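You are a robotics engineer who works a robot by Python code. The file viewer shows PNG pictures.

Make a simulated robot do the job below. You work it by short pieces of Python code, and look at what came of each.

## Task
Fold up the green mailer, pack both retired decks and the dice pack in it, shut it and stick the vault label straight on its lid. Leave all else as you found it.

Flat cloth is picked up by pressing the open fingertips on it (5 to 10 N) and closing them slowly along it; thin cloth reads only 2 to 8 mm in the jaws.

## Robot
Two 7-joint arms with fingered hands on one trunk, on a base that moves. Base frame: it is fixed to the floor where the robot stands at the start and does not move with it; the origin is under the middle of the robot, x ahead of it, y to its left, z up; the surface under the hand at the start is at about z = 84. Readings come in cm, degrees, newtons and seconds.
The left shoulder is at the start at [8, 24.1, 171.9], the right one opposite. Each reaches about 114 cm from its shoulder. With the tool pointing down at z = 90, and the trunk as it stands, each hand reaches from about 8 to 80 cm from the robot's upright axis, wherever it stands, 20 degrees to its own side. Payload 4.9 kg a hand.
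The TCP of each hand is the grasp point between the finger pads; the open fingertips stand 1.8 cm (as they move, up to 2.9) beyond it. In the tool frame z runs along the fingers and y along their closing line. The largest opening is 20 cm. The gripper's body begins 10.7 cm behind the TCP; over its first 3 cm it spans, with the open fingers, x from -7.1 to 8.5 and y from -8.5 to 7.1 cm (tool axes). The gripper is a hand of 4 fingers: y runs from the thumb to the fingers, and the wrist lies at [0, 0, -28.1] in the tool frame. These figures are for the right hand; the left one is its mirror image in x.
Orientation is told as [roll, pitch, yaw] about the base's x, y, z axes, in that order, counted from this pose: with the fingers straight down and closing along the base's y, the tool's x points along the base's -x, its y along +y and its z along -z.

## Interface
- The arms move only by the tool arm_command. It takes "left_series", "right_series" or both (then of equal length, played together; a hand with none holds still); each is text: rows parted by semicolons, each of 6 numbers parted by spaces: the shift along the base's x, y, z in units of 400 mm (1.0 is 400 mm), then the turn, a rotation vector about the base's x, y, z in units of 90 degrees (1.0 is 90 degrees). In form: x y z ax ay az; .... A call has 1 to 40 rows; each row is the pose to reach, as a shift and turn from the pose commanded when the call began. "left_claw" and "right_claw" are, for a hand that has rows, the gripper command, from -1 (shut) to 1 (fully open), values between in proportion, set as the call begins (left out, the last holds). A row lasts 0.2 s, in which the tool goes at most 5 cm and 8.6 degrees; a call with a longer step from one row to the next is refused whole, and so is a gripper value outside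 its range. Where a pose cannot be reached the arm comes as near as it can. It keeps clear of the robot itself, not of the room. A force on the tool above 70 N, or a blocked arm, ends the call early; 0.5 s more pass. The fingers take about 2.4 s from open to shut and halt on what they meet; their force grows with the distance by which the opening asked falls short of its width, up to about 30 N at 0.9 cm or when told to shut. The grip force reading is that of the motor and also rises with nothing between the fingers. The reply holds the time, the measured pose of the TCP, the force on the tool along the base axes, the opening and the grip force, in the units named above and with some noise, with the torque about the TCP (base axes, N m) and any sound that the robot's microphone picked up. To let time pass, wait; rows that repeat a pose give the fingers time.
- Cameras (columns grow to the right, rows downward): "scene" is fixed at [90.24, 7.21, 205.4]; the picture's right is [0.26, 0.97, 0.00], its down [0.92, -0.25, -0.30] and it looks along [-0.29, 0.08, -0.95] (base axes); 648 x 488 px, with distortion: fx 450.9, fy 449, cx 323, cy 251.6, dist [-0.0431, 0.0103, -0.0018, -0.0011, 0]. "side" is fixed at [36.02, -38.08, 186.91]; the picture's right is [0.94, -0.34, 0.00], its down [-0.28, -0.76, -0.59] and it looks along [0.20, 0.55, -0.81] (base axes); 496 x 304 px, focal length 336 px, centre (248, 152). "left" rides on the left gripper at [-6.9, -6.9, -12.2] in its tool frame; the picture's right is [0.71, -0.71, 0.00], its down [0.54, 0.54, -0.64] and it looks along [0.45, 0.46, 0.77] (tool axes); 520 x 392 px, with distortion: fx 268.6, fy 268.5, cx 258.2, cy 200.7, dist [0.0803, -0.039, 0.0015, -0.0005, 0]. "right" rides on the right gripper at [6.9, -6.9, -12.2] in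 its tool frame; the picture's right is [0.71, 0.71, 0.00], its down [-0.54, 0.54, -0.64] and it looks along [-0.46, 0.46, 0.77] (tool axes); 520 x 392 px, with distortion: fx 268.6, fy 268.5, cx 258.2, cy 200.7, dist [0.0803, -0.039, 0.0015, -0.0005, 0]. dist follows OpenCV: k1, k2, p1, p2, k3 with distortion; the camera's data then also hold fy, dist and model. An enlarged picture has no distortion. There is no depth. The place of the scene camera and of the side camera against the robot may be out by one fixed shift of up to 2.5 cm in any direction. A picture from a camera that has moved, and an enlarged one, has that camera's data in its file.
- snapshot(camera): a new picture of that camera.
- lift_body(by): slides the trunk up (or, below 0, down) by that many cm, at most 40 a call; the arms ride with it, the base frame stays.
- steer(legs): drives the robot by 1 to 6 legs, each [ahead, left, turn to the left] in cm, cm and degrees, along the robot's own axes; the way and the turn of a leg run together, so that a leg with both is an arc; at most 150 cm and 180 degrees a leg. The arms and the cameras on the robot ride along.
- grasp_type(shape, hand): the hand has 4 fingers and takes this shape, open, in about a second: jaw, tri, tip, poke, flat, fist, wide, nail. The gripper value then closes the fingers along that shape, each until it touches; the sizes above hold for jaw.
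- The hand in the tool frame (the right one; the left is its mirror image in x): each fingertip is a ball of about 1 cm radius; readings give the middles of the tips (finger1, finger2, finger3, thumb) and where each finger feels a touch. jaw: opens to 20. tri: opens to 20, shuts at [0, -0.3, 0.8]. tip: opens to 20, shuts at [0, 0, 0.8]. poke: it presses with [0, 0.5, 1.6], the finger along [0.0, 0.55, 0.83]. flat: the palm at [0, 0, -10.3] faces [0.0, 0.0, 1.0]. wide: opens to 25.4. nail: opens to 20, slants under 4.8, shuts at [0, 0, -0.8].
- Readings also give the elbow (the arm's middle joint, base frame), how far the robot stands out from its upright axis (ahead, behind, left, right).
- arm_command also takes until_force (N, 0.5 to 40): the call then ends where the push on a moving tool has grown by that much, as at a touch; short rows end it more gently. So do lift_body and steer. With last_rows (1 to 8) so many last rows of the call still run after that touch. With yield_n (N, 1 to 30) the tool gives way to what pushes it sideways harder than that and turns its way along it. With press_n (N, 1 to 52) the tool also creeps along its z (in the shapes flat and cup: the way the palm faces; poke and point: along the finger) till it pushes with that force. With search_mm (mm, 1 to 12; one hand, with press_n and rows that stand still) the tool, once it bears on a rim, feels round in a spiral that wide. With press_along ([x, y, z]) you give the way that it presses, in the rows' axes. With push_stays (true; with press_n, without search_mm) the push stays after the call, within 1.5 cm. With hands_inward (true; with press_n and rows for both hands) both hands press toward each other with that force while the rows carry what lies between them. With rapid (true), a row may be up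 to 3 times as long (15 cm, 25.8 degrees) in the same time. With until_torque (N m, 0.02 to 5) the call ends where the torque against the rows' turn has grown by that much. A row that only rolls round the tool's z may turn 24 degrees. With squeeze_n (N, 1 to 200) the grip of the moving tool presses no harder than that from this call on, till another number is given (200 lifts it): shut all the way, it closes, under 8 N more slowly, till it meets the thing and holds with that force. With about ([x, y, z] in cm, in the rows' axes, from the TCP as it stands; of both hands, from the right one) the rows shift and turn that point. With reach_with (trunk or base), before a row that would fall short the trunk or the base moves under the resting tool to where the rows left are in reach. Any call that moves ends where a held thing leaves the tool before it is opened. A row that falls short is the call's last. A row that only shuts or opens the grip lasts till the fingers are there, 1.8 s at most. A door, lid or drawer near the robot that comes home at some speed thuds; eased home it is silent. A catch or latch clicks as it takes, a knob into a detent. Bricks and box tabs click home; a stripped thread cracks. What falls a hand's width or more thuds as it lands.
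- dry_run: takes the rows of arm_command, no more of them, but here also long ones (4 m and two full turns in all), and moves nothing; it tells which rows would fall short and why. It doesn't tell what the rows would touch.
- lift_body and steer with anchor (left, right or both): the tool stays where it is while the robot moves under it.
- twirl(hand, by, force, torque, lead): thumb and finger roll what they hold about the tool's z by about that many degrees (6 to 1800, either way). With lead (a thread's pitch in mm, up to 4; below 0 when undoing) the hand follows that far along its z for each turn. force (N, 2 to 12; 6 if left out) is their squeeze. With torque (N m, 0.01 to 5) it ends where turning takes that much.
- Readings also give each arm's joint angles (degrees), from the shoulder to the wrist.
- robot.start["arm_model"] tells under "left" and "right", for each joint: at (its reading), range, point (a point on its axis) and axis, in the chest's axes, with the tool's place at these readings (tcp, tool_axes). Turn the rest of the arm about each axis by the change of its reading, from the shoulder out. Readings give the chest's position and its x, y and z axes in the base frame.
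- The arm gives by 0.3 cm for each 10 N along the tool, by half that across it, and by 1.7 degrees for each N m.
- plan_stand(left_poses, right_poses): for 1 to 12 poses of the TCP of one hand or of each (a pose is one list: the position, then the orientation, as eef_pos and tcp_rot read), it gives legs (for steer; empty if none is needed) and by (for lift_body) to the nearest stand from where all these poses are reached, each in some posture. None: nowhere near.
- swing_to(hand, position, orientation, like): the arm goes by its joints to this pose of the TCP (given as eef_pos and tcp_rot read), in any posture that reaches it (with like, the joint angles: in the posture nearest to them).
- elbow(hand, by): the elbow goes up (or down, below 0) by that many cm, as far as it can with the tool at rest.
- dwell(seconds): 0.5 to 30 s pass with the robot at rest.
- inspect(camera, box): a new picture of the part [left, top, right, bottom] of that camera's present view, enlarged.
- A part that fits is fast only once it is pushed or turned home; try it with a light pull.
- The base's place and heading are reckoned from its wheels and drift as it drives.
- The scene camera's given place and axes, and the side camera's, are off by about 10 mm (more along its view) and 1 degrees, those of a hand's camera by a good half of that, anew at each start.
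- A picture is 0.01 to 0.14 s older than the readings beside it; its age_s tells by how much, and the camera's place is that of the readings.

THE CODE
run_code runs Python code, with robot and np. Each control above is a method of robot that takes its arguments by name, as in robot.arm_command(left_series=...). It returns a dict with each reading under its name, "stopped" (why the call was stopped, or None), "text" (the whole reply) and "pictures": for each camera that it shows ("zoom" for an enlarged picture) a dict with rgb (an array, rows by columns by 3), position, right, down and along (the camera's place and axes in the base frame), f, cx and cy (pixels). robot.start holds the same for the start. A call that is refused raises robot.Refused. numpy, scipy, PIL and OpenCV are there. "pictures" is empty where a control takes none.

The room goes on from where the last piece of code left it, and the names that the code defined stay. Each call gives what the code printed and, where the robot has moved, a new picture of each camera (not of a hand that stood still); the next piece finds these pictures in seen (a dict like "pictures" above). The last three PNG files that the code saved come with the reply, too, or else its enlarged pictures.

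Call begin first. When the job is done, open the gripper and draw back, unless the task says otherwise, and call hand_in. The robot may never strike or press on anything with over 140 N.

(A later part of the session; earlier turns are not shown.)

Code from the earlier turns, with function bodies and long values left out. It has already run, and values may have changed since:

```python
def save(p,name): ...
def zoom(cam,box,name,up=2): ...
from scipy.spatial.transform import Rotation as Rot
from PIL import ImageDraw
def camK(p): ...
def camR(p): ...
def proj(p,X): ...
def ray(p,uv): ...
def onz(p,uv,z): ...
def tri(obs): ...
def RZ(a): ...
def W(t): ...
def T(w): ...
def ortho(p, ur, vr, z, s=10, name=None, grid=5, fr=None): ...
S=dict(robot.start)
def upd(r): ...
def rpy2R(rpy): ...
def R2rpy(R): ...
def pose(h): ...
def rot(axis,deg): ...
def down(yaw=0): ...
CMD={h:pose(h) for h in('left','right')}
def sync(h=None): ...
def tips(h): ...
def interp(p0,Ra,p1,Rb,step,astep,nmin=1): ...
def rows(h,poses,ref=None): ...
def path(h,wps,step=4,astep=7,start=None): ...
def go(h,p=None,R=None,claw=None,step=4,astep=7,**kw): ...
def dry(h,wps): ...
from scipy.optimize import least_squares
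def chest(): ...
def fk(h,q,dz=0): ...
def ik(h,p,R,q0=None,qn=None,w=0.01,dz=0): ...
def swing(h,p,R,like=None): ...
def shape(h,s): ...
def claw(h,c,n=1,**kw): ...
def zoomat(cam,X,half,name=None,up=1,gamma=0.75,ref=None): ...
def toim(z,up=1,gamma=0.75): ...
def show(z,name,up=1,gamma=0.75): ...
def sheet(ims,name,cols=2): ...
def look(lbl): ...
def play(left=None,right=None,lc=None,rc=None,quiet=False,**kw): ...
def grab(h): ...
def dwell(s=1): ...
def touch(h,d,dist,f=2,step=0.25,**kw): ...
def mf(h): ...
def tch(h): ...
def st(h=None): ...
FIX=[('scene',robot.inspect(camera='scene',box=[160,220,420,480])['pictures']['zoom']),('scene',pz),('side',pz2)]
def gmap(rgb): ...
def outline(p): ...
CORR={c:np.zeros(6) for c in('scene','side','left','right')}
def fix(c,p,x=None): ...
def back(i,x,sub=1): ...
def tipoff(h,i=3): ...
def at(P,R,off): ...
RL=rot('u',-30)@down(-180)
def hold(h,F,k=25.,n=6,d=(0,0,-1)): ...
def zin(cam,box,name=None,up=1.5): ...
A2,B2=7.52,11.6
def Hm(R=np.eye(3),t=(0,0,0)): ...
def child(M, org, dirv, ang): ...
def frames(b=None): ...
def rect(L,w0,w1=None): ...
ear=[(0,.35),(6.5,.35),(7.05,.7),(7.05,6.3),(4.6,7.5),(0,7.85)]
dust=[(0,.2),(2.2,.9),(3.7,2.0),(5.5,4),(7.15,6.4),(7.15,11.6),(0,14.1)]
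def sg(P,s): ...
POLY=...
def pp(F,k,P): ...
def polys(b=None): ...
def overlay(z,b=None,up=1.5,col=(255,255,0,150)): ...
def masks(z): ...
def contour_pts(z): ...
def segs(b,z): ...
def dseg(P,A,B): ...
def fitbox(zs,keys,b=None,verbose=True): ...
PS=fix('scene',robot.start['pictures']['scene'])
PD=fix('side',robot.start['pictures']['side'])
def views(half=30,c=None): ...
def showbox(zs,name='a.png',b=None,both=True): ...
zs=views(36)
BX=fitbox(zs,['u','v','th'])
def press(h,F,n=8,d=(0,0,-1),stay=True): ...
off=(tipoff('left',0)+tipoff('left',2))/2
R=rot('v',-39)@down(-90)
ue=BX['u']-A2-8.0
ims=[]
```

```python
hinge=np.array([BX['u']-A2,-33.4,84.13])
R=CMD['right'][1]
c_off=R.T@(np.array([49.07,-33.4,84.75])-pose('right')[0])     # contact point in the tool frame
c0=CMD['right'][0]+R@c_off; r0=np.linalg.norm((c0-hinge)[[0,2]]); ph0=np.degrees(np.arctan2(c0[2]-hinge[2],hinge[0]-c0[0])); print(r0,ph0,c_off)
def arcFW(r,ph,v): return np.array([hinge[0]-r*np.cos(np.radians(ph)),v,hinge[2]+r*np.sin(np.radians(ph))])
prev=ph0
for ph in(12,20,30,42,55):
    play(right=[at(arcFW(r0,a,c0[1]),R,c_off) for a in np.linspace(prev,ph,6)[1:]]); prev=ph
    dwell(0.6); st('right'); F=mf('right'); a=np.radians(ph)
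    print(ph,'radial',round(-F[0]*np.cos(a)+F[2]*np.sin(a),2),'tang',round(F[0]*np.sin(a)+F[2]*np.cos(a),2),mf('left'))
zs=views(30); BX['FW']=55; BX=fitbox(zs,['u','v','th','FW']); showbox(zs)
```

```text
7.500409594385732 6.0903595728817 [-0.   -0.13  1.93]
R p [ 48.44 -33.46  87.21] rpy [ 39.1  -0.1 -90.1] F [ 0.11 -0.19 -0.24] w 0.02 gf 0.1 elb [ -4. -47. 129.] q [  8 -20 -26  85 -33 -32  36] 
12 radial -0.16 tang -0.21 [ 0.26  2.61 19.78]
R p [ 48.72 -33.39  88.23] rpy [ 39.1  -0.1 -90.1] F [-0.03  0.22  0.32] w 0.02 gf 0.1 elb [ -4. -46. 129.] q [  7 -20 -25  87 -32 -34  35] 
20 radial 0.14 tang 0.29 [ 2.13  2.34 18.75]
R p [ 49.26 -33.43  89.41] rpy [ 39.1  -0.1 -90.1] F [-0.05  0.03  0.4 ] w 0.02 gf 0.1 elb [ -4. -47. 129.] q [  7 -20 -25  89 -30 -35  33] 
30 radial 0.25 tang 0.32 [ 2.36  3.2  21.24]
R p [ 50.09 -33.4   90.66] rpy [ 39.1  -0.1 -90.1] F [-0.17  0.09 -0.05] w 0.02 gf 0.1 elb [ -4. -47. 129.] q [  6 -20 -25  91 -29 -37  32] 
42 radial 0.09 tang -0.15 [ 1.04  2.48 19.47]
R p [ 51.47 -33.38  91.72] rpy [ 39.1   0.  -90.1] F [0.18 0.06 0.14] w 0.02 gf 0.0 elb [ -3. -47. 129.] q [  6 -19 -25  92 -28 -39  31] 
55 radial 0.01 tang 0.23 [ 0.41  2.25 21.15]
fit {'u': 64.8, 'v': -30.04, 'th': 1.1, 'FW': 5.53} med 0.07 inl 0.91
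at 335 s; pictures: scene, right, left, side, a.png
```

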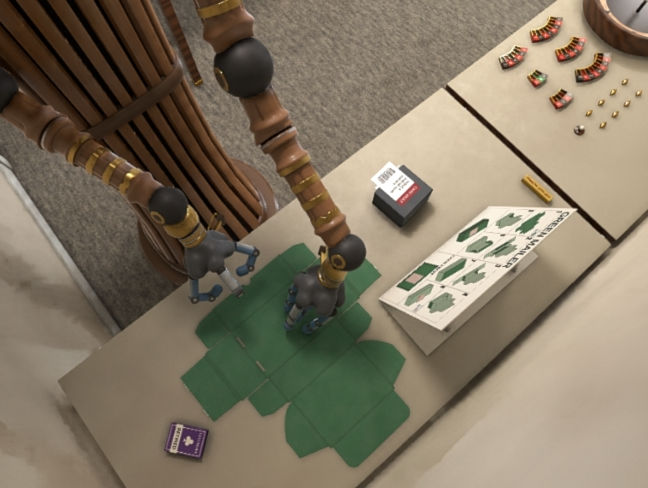

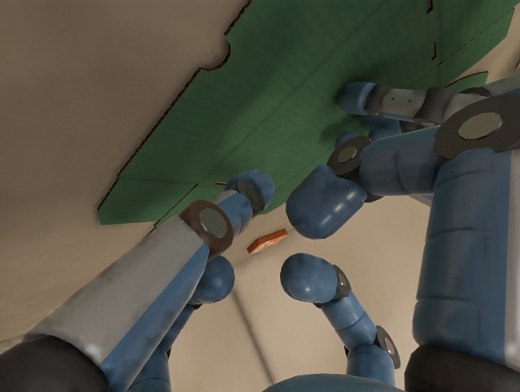

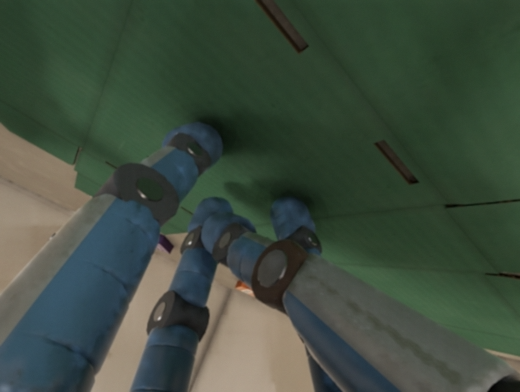

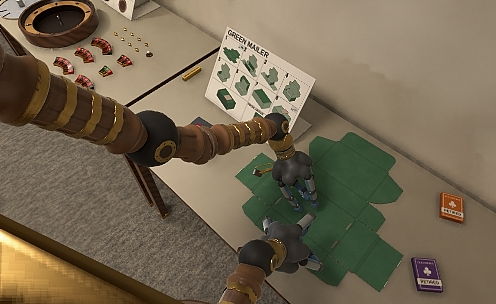

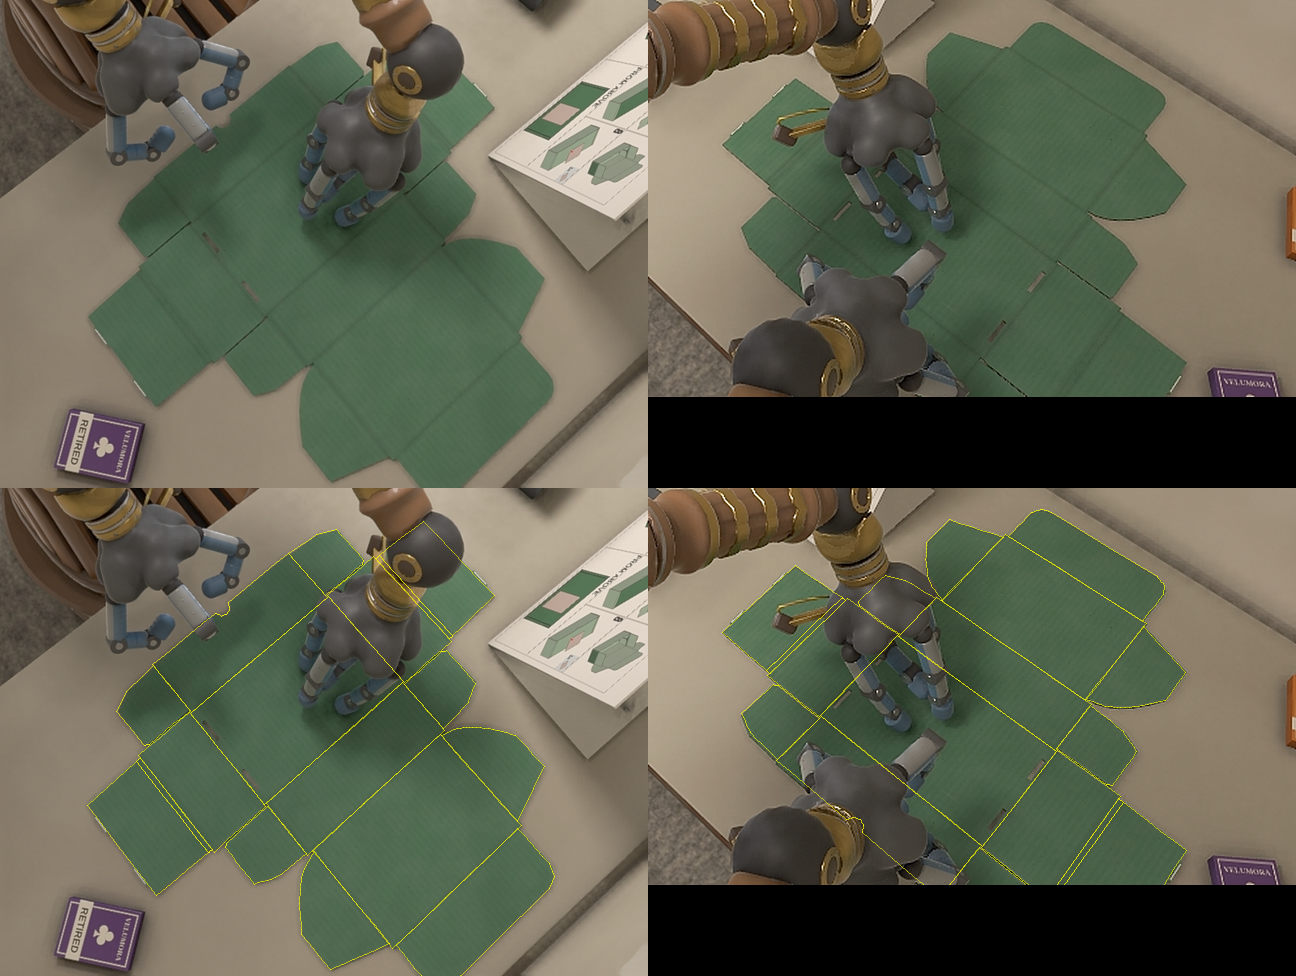

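```python
def snap(cam): return fix(cam,robot.snapshot(camera=cam)['pictures'][cam])
R=rot('v',-45)@down(-90)
go('right',*at((44.5,-33.5,92),R,tipoff('right')))
go('right',*at((44.5,-33.5,85.6),R,tipoff('right'))); dwell(0.5)
zr=snap('right'); b=fitbox(zs+[zr],['u','v','th','FW'])
sheet([overlay(zr,b,2),overlay(zr,dict(b,FW=0),2)],'a.png'); zin('right',[240,20,480,200],'b.png',2);
```

```text
>> the right forearm leant on something, up to 5 N
fit {'u': 64.76, 'v': -30.05, 'th': 1.13, 'FW': -0.08} med 0.09 inl 0.94
at 337 s; pictures: scene, right, side, b.png
```

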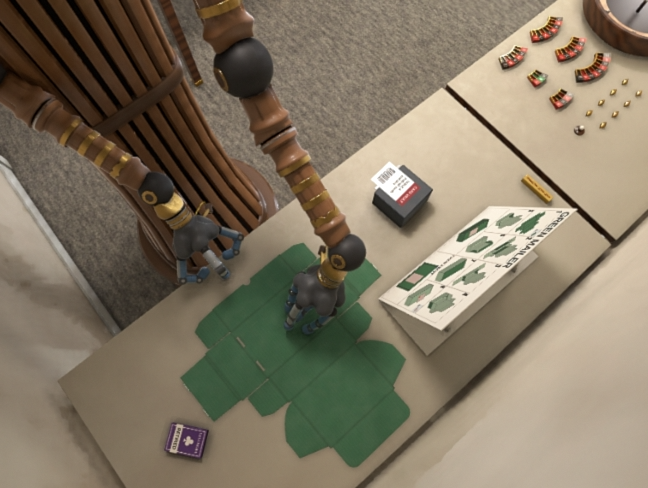

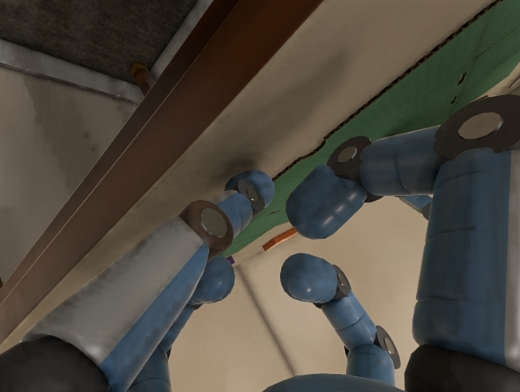

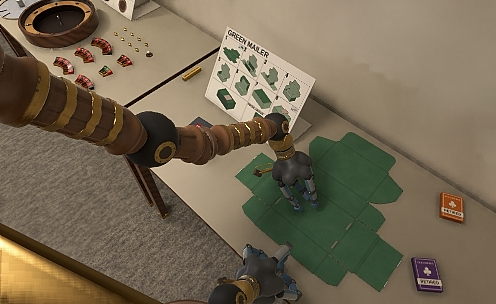

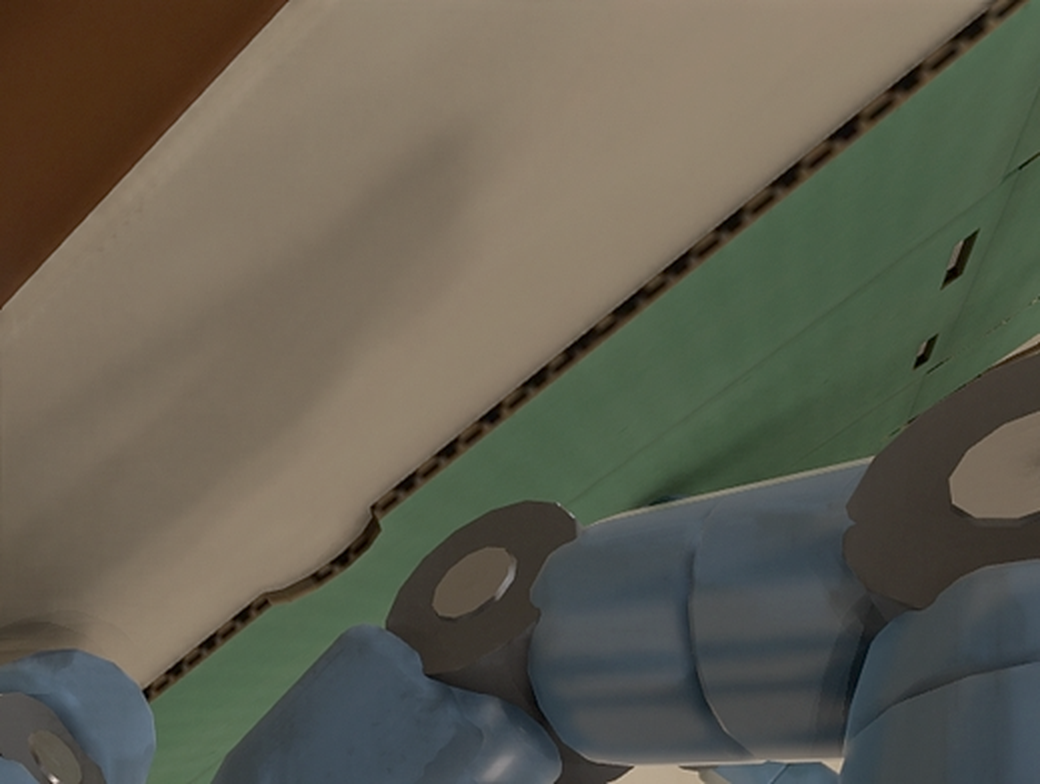

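```python
BX=b; BX['FW']=0
go('right',(50,-45,98),down(-90)); go('right',(50,-58,104),down(-90))
sync('left'); go('left',CMD['left'][0]+[0,0,6]); go('left',(62,-28,96),down(-135)); shape('left','jaw')
go('left',(62,-30,86.8)); press('left',8,stay=False); st('left')
p0=pose('left')[0]; 
r=play(left=path('left',[(CMD['left'][0]+[-10,0,0],None)],step=0.7),press_n=8,press_along=[0,0,-1]); sync('left'); st('left')
go('left',CMD['left'][0]+[0,0,10])
BX['u']-=10
zs=views(36); BX=fitbox(zs,['u','v','th']); showbox(zs,both=False)
ortho(snap('scene'),(25,115),(-90,40),84.03,s=8,name='o1.png',grid=10);
```

```text
L p [ 61.59 -30.33  85.94] rpy [  -0.1   -0.2 -134.5] F [-0.05  0.33  7.8 ] w 19.96 gf 0.1 elb [ 29. -14. 134.] q [-32  27  10  40  -5 -67 -19] {'f1': [53.88, -38.19, 84.22], 'f2': [69.44, -38.06, 84.33], 'f3': [69.33, -22.52, 84.33], 'th': [53.75, -22.62, 84.41]}
L p [ 51.61 -30.27  85.94] rpy [  -0.1   -0.1 -134.7] F [2.4  0.42 7.4 ] w 19.91 gf 0.1 elb [ 19. -10. 129.] q [-39  12   8  63  -2 -75 -13] {'f1': [43.85, -38.07, 84.35], 'f2': [59.43, -38.06, 84.31], 'f3': [59.4, -22.39, 84.34], 'th': [43.79, -22.55, 84.33]}
fit {'u': 59.33, 'v': -30.02, 'th': 1.14} med 0.09 inl 0.88
at 353 s; pictures: scene, right, left, side, a.png, o1.png
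```

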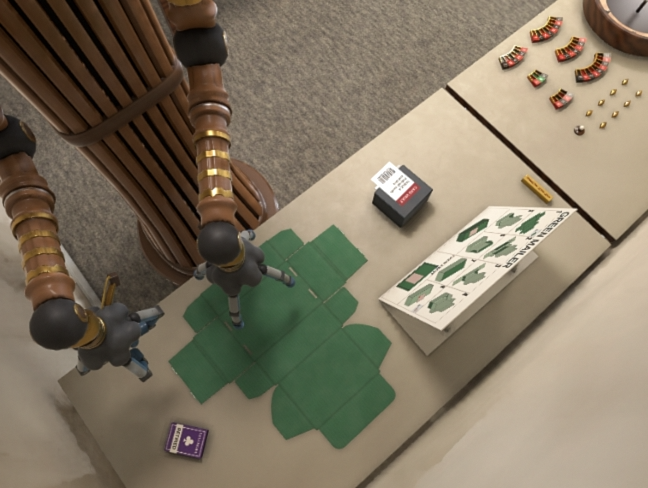

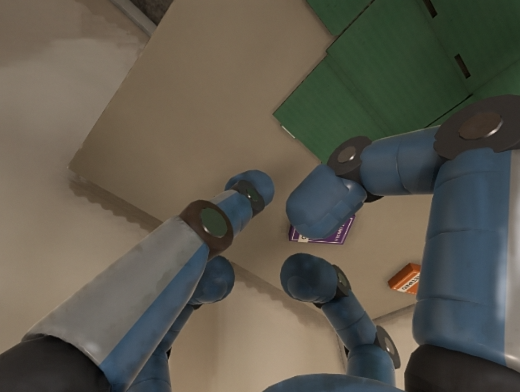

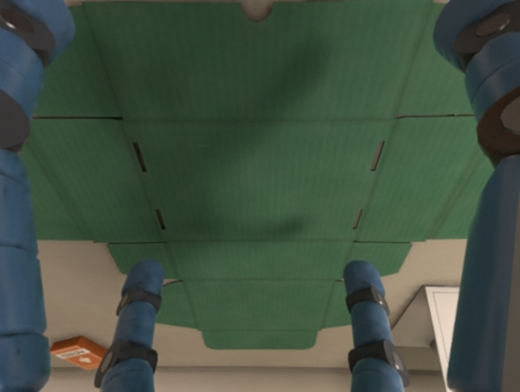

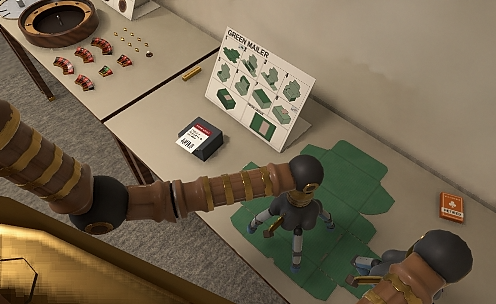

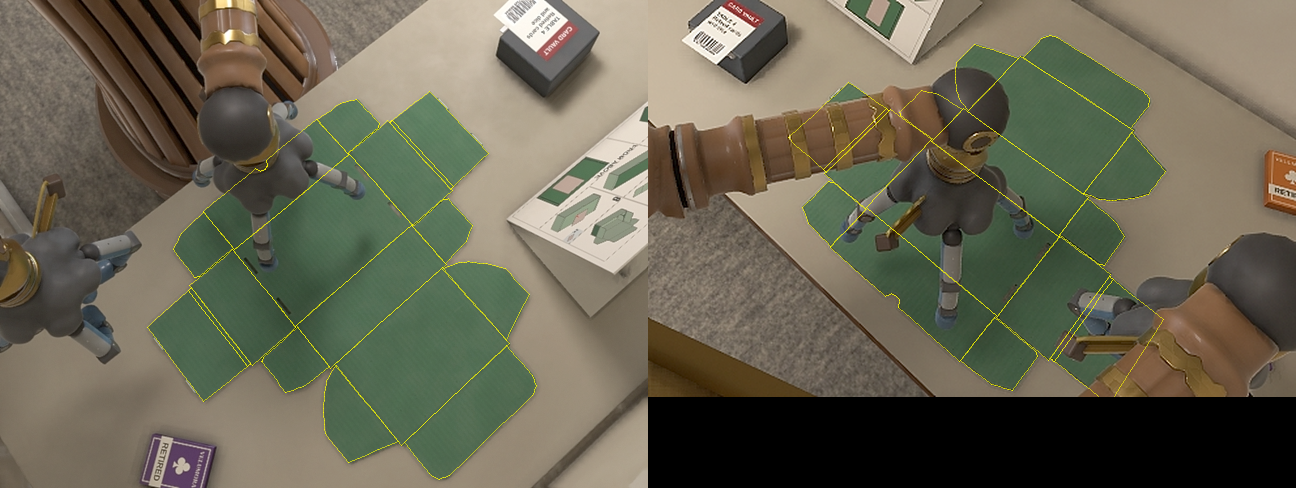

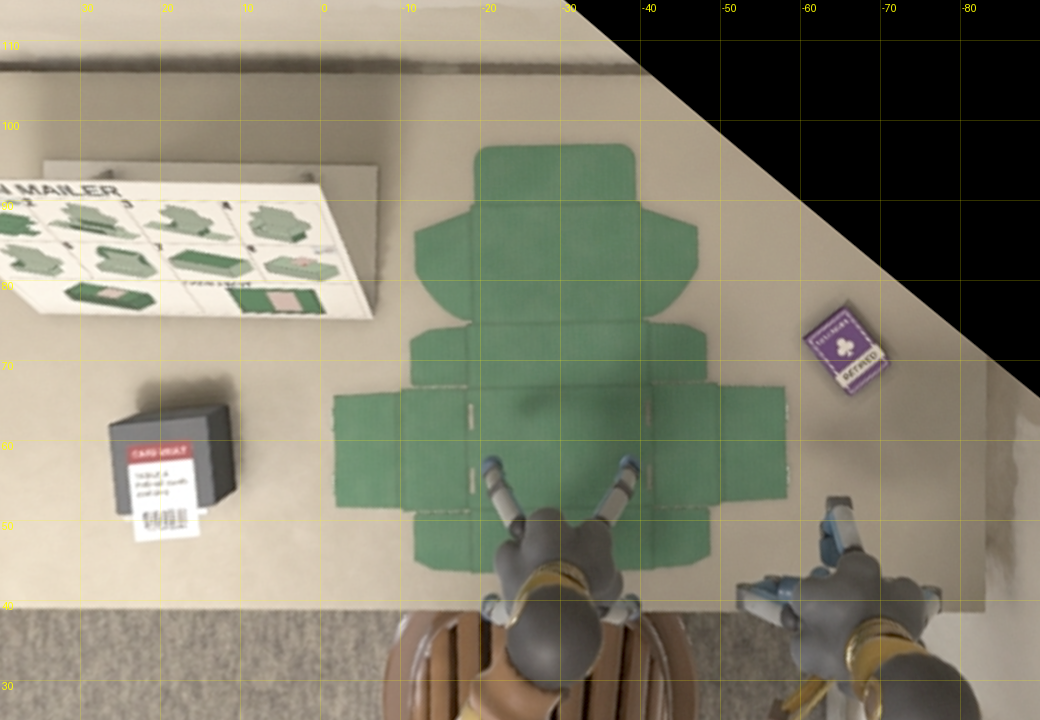

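```python
play(left=path('left',[((56,-22,103),None)]),right=path('right',[((54,-54,103),None)]))
r=upd(robot.steer(legs=[[-13,0,0]])); print(r['stopped'],r['robot x, y, heading']); sync()
r=upd(robot.lift_body(by=-6)); print(r['stopped']); sync(); st()
def recal(hs=('left',)):
    # odometry drift: shift the fixed cameras so that they agree with the hand cameras on the blank
    bh=fitbox([z for z in hs],['u','v','th']); zs=views(36); bf=fitbox(zs,['u','v','th'])
    return bh,bf
zl=[]
for p,R in(((52,-26,106),down(-135)),((58,-22,106),down(-200))):
    go('left',p,R); dwell(0.5); zl.append(snap('left'))
go('left',(44,-10,104),down(-135))
bh,bf=recal(zl)
```

```text
None [-1.42, -28.76, 25.0]
None
L p [ 42.87 -21.62  96.49] rpy [  -0.5   -0.8 -134.5] F [ 0.48  0.33 -0.6 ] w 19.95 gf 0.0 elb [  5.  -6. 122.] q [ -32    8   11   91   -1 -100  -24] 
R p [ 40.98 -53.79  96.93] rpy [  0.2   0.  -90.1] F [ 0.11  0.72 -1.1 ] w 0.02 gf 0.1 elb [ -1. -50. 121.] q [   4    0    1  101    0 -101   -5] 
fit {'u': 59.43, 'v': -29.81, 'th': 1.16} med 0.07 inl 0.89
fit {'u': 59.34, 'v': -30.0, 'th': 1.16} med 0.09 inl 0.96
at 366 s; pictures: scene, right, left, side, 447_zoom.png, 448_zoom.png
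```

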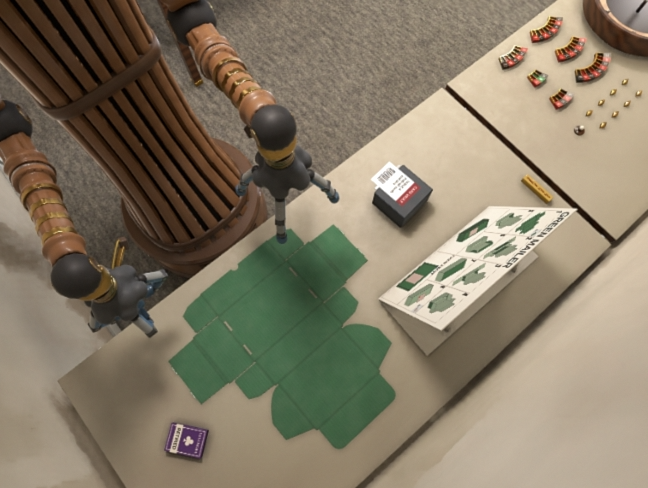

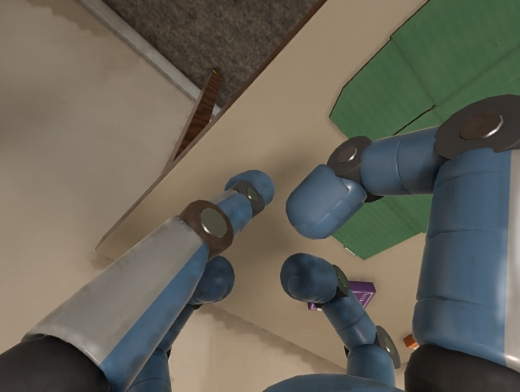

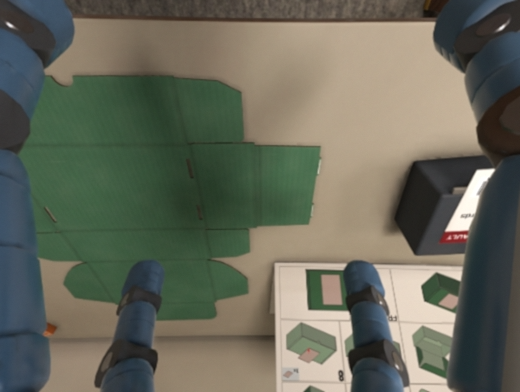

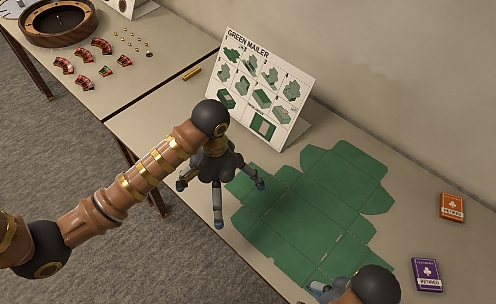

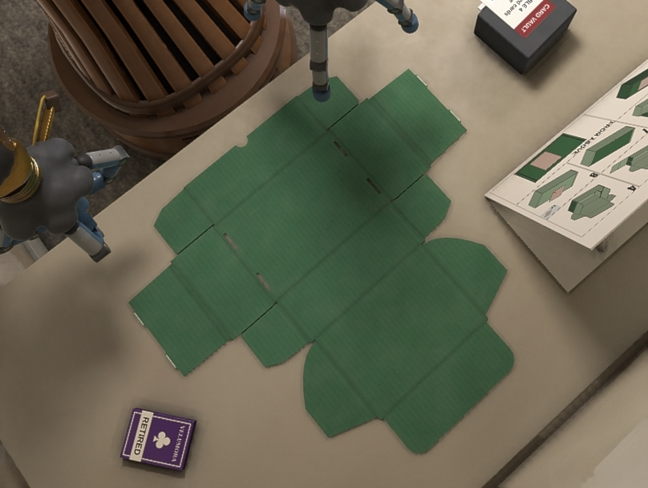

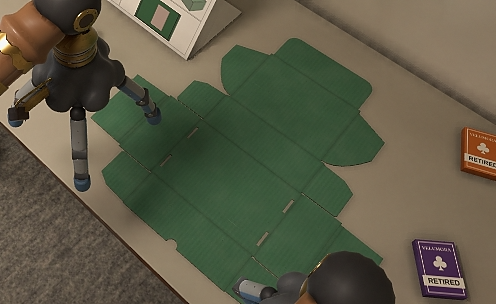

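```python
def shiftfixed(d):
    global PS,PD
    for c in('scene','side'):
        R=camR(robot.start['pictures'][c]); CORR[c][:3]+=R@W(d)
    PS=fix('scene',robot.start['pictures']['scene']); PD=fix('side',robot.start['pictures']['side'])
shiftfixed([0.07,0.12,0]); BX=bh
def drag(h,p0,d,dth=0,F=6,yaw=-135):
    go(h,(p0[0],p0[1],90),down(yaw)); go(h,(p0[0],p0[1],86.2))
    P=[CMD[h]]*9+path(h,[(CMD[h][0]+[d[0],d[1],0],down(yaw+dth))],step=0.6,astep=1.5); P+=[P[-1]]*2
    play(**{h:P},press_n=F,press_along=[0,0,-1]); st(h)
    go(h,CMD[h][0]+[0,0,4])
drag('left',(57.5,-30),(-8,2),dth=-1.1)
BX['u']-=8;BX['v']+=2
zs=views(36); BX=fitbox(zs,['u','v','th'])
if abs(BX['u']-51.4)<1.5:
    drag('left',(57,BX['v']),(43.5-BX['u'],-26-BX['v']),dth=-BX['th'])
    BX['u']=43.5;BX['v']=-26;BX['th']=0
go('left',(50,-4,102)); 
zs=views(36); BX=fitbox(zs,['u','v','th']); showbox(zs,both=False)
```

```text
L p [ 49.72 -28.05  85.95] rpy [   0.1    0.2 -135.7] F [ 1.93 -0.49  5.98] w 19.94 gf 0.1 elb [ 13. -11. 126.] q [-29  22   5  57  -2 -79 -21] {'f1': [41.92, -35.73, 84.34], 'f2': [57.39, -35.96, 84.24], 'f3': [57.6, -20.35, 84.3], 'th': [42.1, -20.16, 84.31]}
fit {'u': 55.21, 'v': -28.88, 'th': 0.28} med 0.09 inl 0.89
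fit {'u': 55.21, 'v': -28.84, 'th': 0.21} med 0.09 inl 0.94
at 378 s; pictures: scene, left, side, a.png
```

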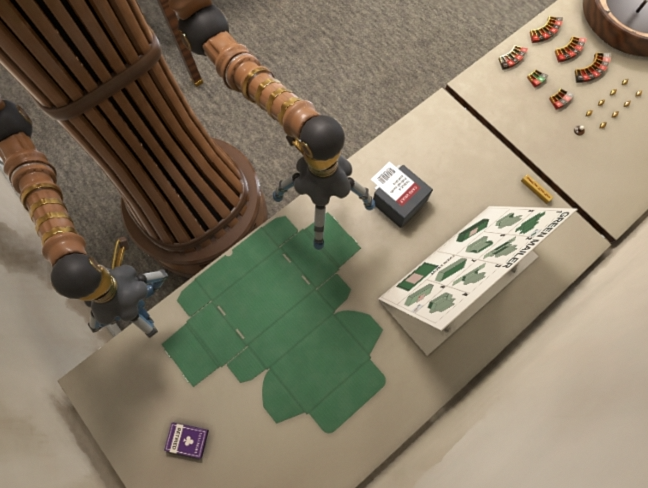

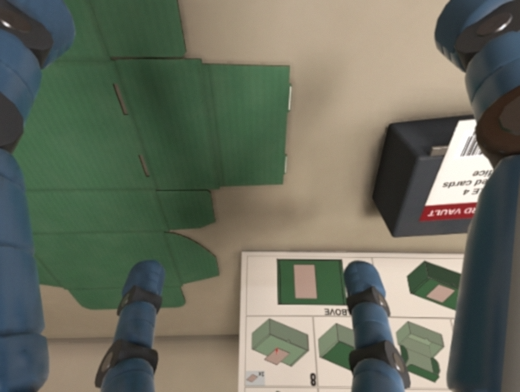

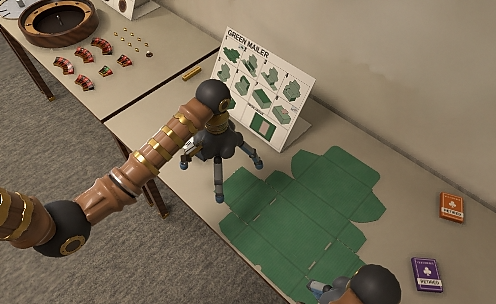

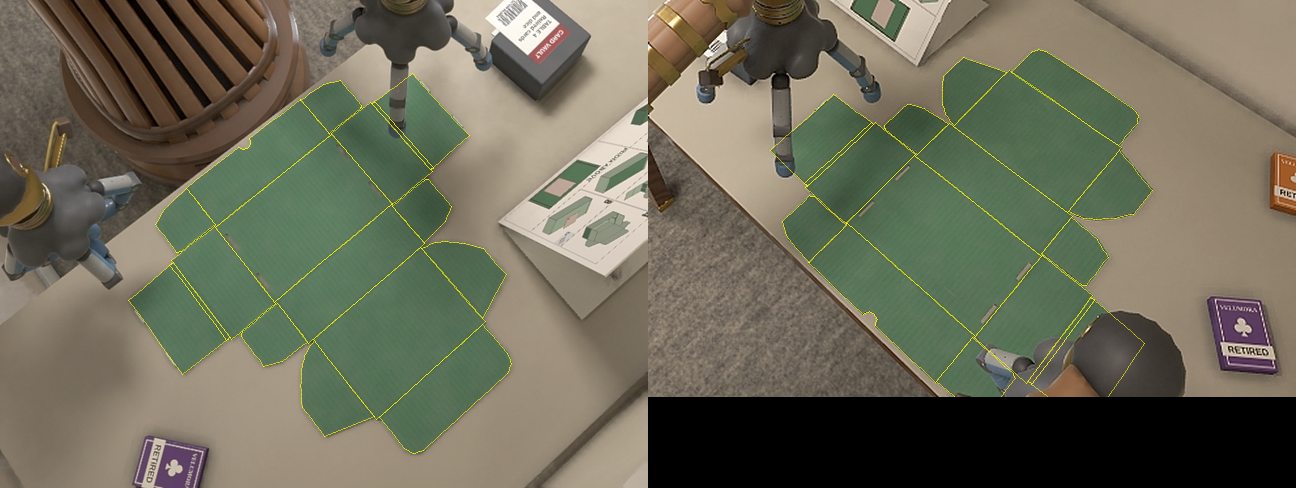

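```python
for k in range(3):
    du,dv=43.5-BX['u'],-26-BX['v']
    if abs(du)<0.5: break
    s=min(1/0.53,11.5/abs(du))
    go('left',(49-du*s,BX['v']-dv*s/2,95))
    drag('left',(49-du*s,BX['v']-dv*s/2),(du*s,dv*s),dth=-BX['th'])
    BX['u']+=du*s*.53;BX['v']+=dv*s*.53
    go('left',(48,-8,102))
    zs=views(36); BX=fitbox(zs,['u','v','th'])
showbox(zs,both=False)
```

```text
>> left hand out of reach, approached as far as the arm can: row 1 (row 1: the arm is stretched; short by 3.8 cm and 0.0 degrees)
  >> left hand out of reach, approached as far as the arm can: row 2 (row 2: the arm is stretched; short by 0.0 cm and 0.0 degrees)
L p [ 60.84 -30.24  88.93] rpy [  -0.1    0.2 -135.1] F [-0.54  0.03 -0.7 ] w 19.99 gf 0.0 elb [ 28. -16. 140.] q [-24  49   6  13  -5 -62 -22] 
fit {'u': 55.18, 'v': -28.86, 'th': 0.24} med 0.08 inl 0.93
  >> left hand out of reach, approached as far as the arm can: row 6 (row 6: the arm is stretched; short by 3.7 cm and 0.0 degrees)
  >> left hand out of reach, approached as far as the arm can: row 1 (row 1: the arm is stretched; short by 2.2 cm and 0.0 degrees)
  >> left hand out of reach, approached as far as the arm can: row 1 (row 1: the arm is stretched; short by 3.7 cm and 0.0 degrees)
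  >> left hand out of reach, approached as far as the arm can: row 2 (row 2: the arm is stretched; short by 0.0 cm and 0.0 degrees)
L p [ 68.57 -26.85  98.83] rpy [  -0.1    0.  -135. ] F [0.04 0.31 0.  ] w 19.99 gf 0.1 elb [ 34. -15. 147.] q [-19  60   4   6  -4 -67 -26] 
fit {'u': 55.18, 'v': -28.86, 'th': 0.23} med 0.08 inl 0.95
  >> left hand out of reach, approached as far as the arm can: row 5 (row 5: the arm is stretched; short by 2.9 cm and 0.0 degrees)
  >> left hand out of reach, approached as far as the arm can: row 1 (row 1: the arm is stretched; short by 2.1 cm and 0.0 degrees)
  >> left hand out of reach, approached as far as the arm can: row 1 (row 1: the arm is stretched; short by 3.5 cm and 0.0 degrees)
  >> left hand out of reach, approached as far as the arm can: row 2 (row 2: the arm is stretched; short by 0.0 cm and 0.0 degrees)
L p [ 74.91 -20.89 109.27] rpy [  -0.1   -0.1 -134.9] F [ 0.15 -0.62 -0.3 ] w 19.99 gf 0.0 elb [ 36. -12. 151.] q [-14  66   4  12  -4 -77 -32] 
fit {'u': 55.18, 'v': -28.85, 'th': 0.23} med 0.08 inl 0.96
at 402 s; pictures: scene, left, side, a.png
```

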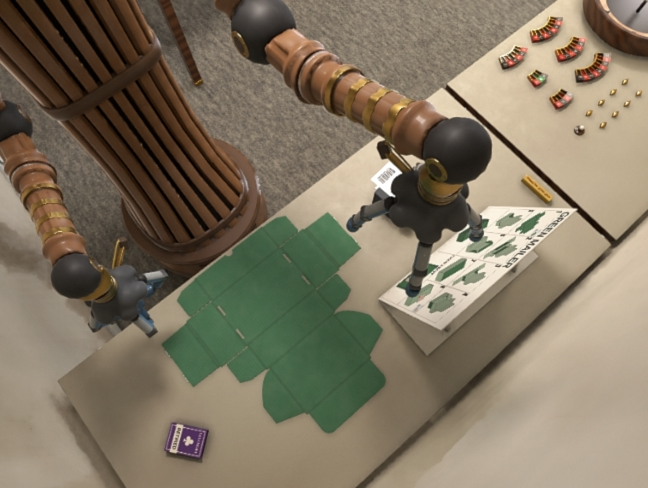

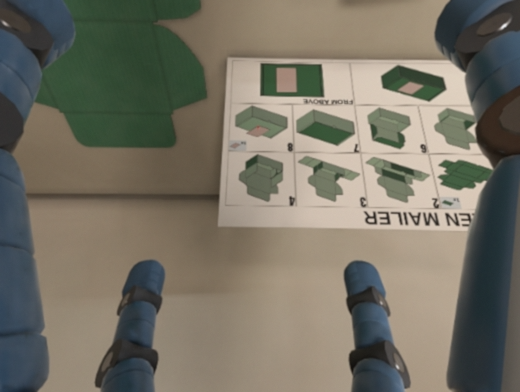

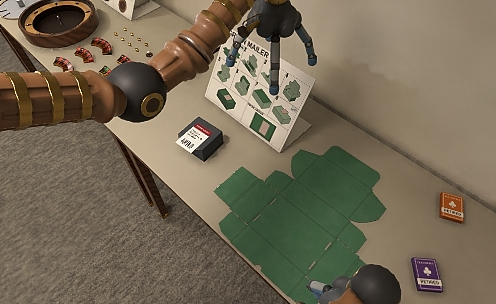

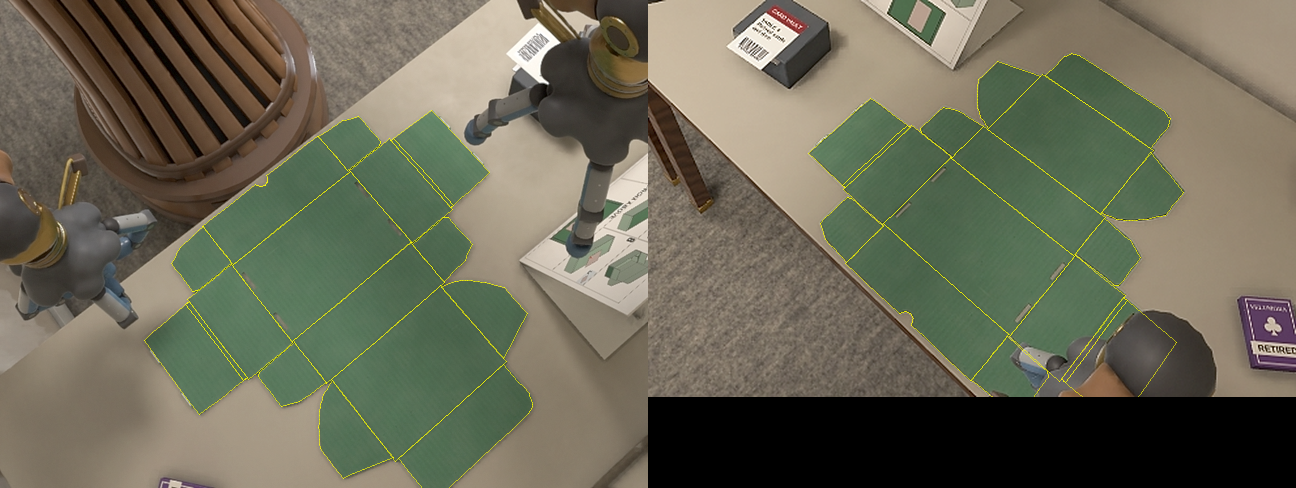

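```python
class Halt(Exception): pass
def play(left=None,right=None,lc=None,rc=None,quiet=False,tol=1.3,**kw):
    P={k:list(v) for k,v in (('left',left),('right',right)) if v is not None}
    n=max(len(v) for v in P.values())
    for k in P: P[k]+= [P[k][-1]]*(n-len(P[k]))
    for k in P:
        p,R=pose(k)
        if np.linalg.norm(p-CMD[k][0])>tol or np.degrees(Rot.from_matrix(R@CMD[k][1].T).magnitude())>5:
            d=p-CMD[k][0]; sync(k); raise Halt('%s not where I think: %s'%(k,d))
    i=0
    while i<n:
        j=min(n,i+40)
        for k in P:
            for m in range(i,j):
                if np.degrees(Rot.from_matrix(P[k][m][1]@CMD[k][1].T).magnitude())>170: j=m;break
        a={k+'_series':rows(k,P[k][i:j]) for k in P}
        if lc is not None: a['left_claw']=lc
        if rc is not None: a['right_claw']=rc
        r=upd(robot.arm_command(**a,**kw))
        for k in P: CMD[k]=(np.array(P[k][j-1][0],float),P[k][j-1][1])
        extra=[l for l in r['text'].split('\n') if not any(l.startswith(x) for x in('t:','left_','right_','trunk travel','robot x','stands out','chest ')) and 'joints allow a turn' not in l]
        txt=' | '.join(extra)
        asked=r['stopped'] and ('as much as was asked' in r['stopped'])
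        if txt and not(quiet and asked): print('  >>',txt)
        if r['stopped'] or 'out of reach' in txt or 'short by' in txt:
            for k in P: sync(k)
            if asked: return r
            raise Halt(txt)
        if 'leant' in txt: raise Halt(txt)
        for k in P:
            p,R=pose(k)
            if 'press_n' in kw or 'yield_n' in kw: sync(k)
            elif np.linalg.norm(p-CMD[k][0])>tol: d=p-CMD[k][0]; sync(k); raise Halt('%s off by %s'%(k,d))
        i=j
    return r
sync(); st(); print(S['chest position'],S['trunk travel left (down, up)'])
go('left',(52,-12,112)); go('left',(46,-8,104)); st('left')
for dz in(0,-6,-12):
    for p,R in(((61,-28,86),down(-135)),((45,-26,86),down(-135)),((45,-10,104),down(-135)),((28,-20,84),rot('v',-28)@down(-90)),((70,-10,100),down(-90))):
        q,e=ik('left',np.array(p,float),R,dz=dz); print(dz,p,q.round(),round(e,1),fk('left',q,dz)[2][3].round())
```

```text
L p [ 73.35  -1.4  125.17] rpy [   0.    0. -135.] F [-0.5   0.12 -0.1 ] w 19.99 gf 0.0 elb [ 33.  -3. 142.] q [  -2   53    4   60   -4 -112  -47] 
R p [ 41.05 -53.72  96.92] rpy [  0.1  -0.1 -90.1] F [ 0.9 -0.2 -0.3] w 0.02 gf 0.0 elb [ -1. -50. 121.] q [   4    0    1  101    0 -101   -5] 
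[-0.37, -28.46, 165.75] [-67.7, 16.3]
L p [ 46.24  -8.11 104.03] rpy [   0.2    0.  -135.1] F [-0.53 -0.19 -0.9 ] w 19.99 gf 0.0 elb [  6.  -7. 122.] q [ -40   11   37  101   -7 -109  -44] 
0 (61, -28, 86) [-23.  48.   9.  11.  -8. -59. -24.] 1.4 [ 28. -15. 139.]
0 (45, -26, 86) [-20.  15.  -7.  68.   2. -82. -18.] 0.0 [  9.  -8. 124.]
0 (45, -10, 104) [  -8.    8.   -1.  101.    0. -109.  -35.] 0.0 [  5.  -3. 122.]
0 (28, -20, 84) [-15. -22. -16.  97. -24. -53.  39.] 0.0 [-18.   1. 123.]
0 (70, -10, 100) [ -9.  47.   7.  35.  -5. -81.   4.] 0.0 [ 30.  -7. 138.]
-6 (61, -28, 86) [-23.  41.   3.  34.  -2. -75. -24.] 0.0 [ 25. -14. 129.]
-6 (45, -26, 86) [-19.  14.  -8.  78.   2. -91. -18.] 0.0 [  8.  -7. 117.]
-6 (45, -10, 104) [  44.   21.  -66.  107.   21. -114.  -16.] 0.1 [ 10.   8. 119.]
-6 (28, -20, 84) [-15. -24. -16. 107. -23. -60.  36.] 0.0 [-20.   1. 117.]
-6 (70, -10, 100) [ -9.  44.   6.  48.  -4. -92.   4.] 0.0 [ 29.  -7. 131.]
-12 (61, -28, 86) [-22.  37.   0.  50.  -0. -87. -23.] 0.0 [ 23. -13. 121.]
-12 (45, -26, 86) [ -19.   13.   -9.   86.    2. -100.  -17.] 0.0 [  8.  -7. 111.]
-12 (45, -10, 104) [  49.   36.  -78.  111.   39. -114.    0.] 0.0 [ 16.  16. 118.]
-12 (28, -20, 84) [-16. -25. -16. 116. -22. -68.  34.] 0.0 [-20.   2. 112.]
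-12 (70, -10, 100) [  -9.   45.    5.   56.   -4. -100.    4.] 0.0 [ 29.  -7. 125.]
at 405 s; pictures: scene, left, side
```

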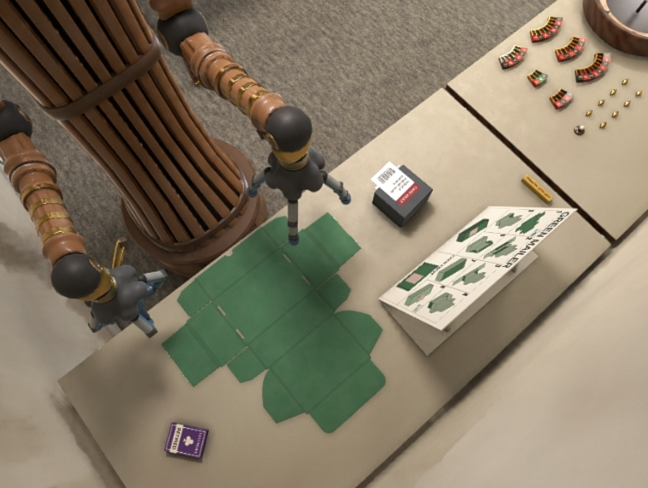

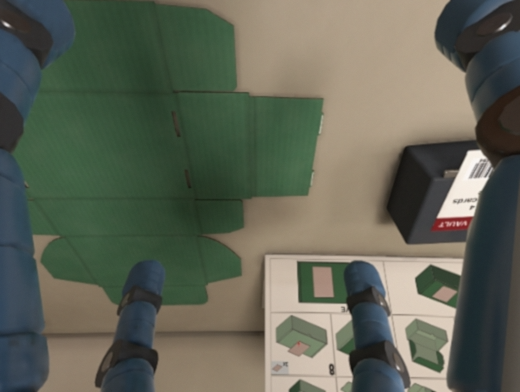

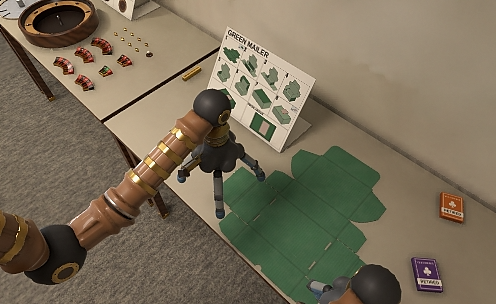

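```python
def drag2(h,p0,d,dth=0,z=85.85,yaw=-135):
    go(h,(p0[0],p0[1],92),down(yaw)); go(h,(p0[0],p0[1],86.5)); go(h,(p0[0],p0[1],z),step=0.2); dwell(.5); st(h)
    go(h,CMD[h][0]+[d[0],d[1],0],down(yaw+dth),step=0.6,astep=1.5); dwell(.5); st(h)
    go(h,CMD[h][0]+[0,0,4])
drag2('left',(56,-28),(-7,2),z=85.75)
go('left',(48,-8,102)); BX['u']-=5
zs=views(36); BX=fitbox(zs,['u','v','th']); showbox(zs,both=False)
```

```text
L p [ 56.24 -28.09  85.91] rpy [   0.1    0.1 -135.1] F [-1.79  0.56  6.34] w 19.92 gf 0.0 elb [ 20. -16. 132.] q [-35  36  30  37 -18 -70 -29] {'f1': [48.49, -35.93, 84.29], 'f2': [64.01, -35.87, 84.23], 'f3': [64.03, -20.33, 84.16], 'th': [48.46, -20.29, 84.26]}
L p [ 49.33 -26.1   86.07] rpy [   0.1    0.2 -135. ] F [ 0.78 -0.69  6.54] w 19.95 gf 0.1 elb [ 11. -14. 126.] q [-45  22  34  60 -12 -79 -29] {'f1': [41.57, -33.92, 84.44], 'f2': [57.06, -33.84, 84.43], 'f3': [57.1, -18.35, 84.42], 'th': [41.55, -18.34, 84.44]}
fit {'u': 52.17, 'v': -28.01, 'th': -0.07} med 0.08 inl 0.96
at 417 s; pictures: scene, left, side, a.png
```

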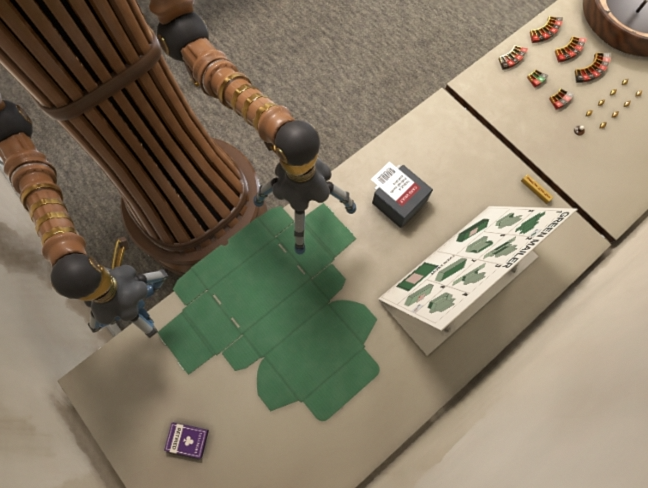

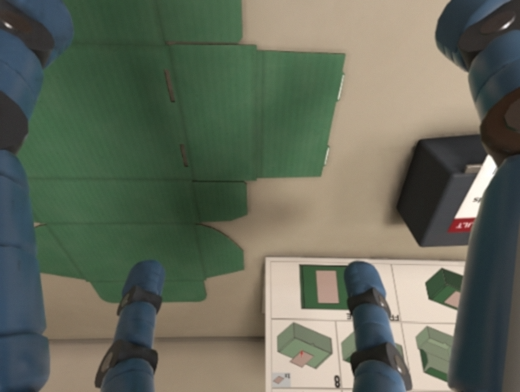

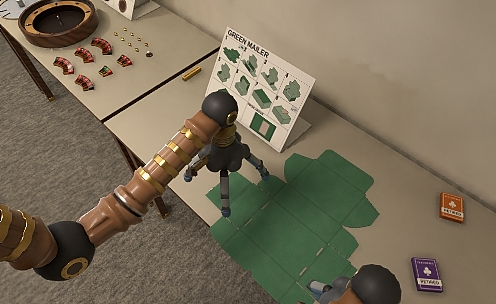

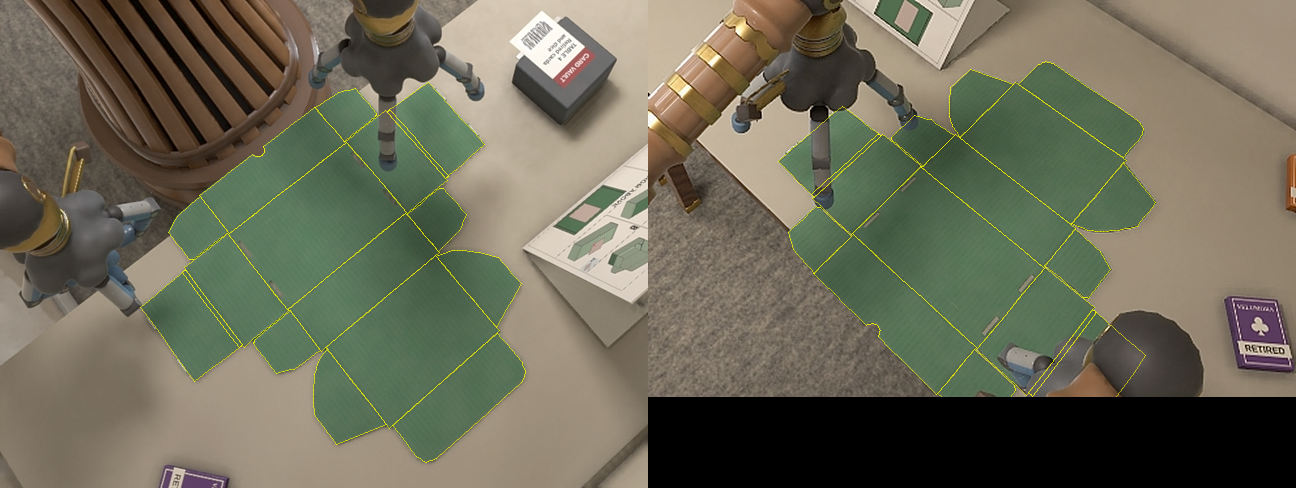

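```python
for k in range(4):
    du,dv=43.5-BX['u'],-26-BX['v']
    if du>-0.5: break
    s=min(1/0.5,8/abs(du))
    drag('left',(49-du*s,BX['v']-dv*s/2),(du*s,dv*s),dth=-BX['th'],F=9)
    BX['u']+=du*s*.5;BX['v']+=dv*s*.5
    go('left',(48,-8,102))
    zs=views(36); BX=fitbox(zs,['u','v','th'])
showbox(zs,both=False)
```

```text
L p [ 49.52 -27.04  85.92] rpy [   0.     0.1 -134.9] F [ 3.83 -0.46  9.58] w 19.99 gf 0.1 elb [ 11. -15. 126.] q [-44  23  32  59 -12 -79 -28] {'f1': [41.79, -34.84, 84.35], 'f2': [57.36, -34.8, 84.27], 'f3': [57.3, -19.25, 84.28], 'th': [41.75, -19.27, 84.28]}
fit {'u': 48.69, 'v': -27.19, 'th': -0.17} med 0.08 inl 0.92
L p [ 49.15 -26.55  86.  ] rpy [   0.     0.1 -134.9] F [ 3.2  -0.21  9.99] w 19.94 gf 0.1 elb [ 11. -14. 126.] q [-44  22  31  60 -11 -79 -28] {'f1': [41.37, -34.28, 84.41], 'f2': [56.91, -34.31, 84.4], 'f3': [56.84, -18.81, 84.4], 'th': [41.44, -18.8, 84.43]}
fit {'u': 44.22, 'v': -26.13, 'th': -0.51} med 0.07 inl 0.92
L p [ 49.12 -25.84  85.95] rpy [   0.1   -0.1 -134.6] F [ 3.64 -0.57  9.5 ] w 19.89 gf 0.1 elb [ 11. -13. 125.] q [-43  21  30  61 -11 -80 -28] {'f1': [41.53, -33.6, 84.25], 'f2': [57.04, -33.51, 84.28], 'f3': [56.75, -17.99, 84.32], 'th': [41.23, -17.84, 84.36]}
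fit {'u': 43.73, 'v': -26.09, 'th': -0.43} med 0.08 inl 0.91
at 448 s; pictures: scene, left, side, a.png
```

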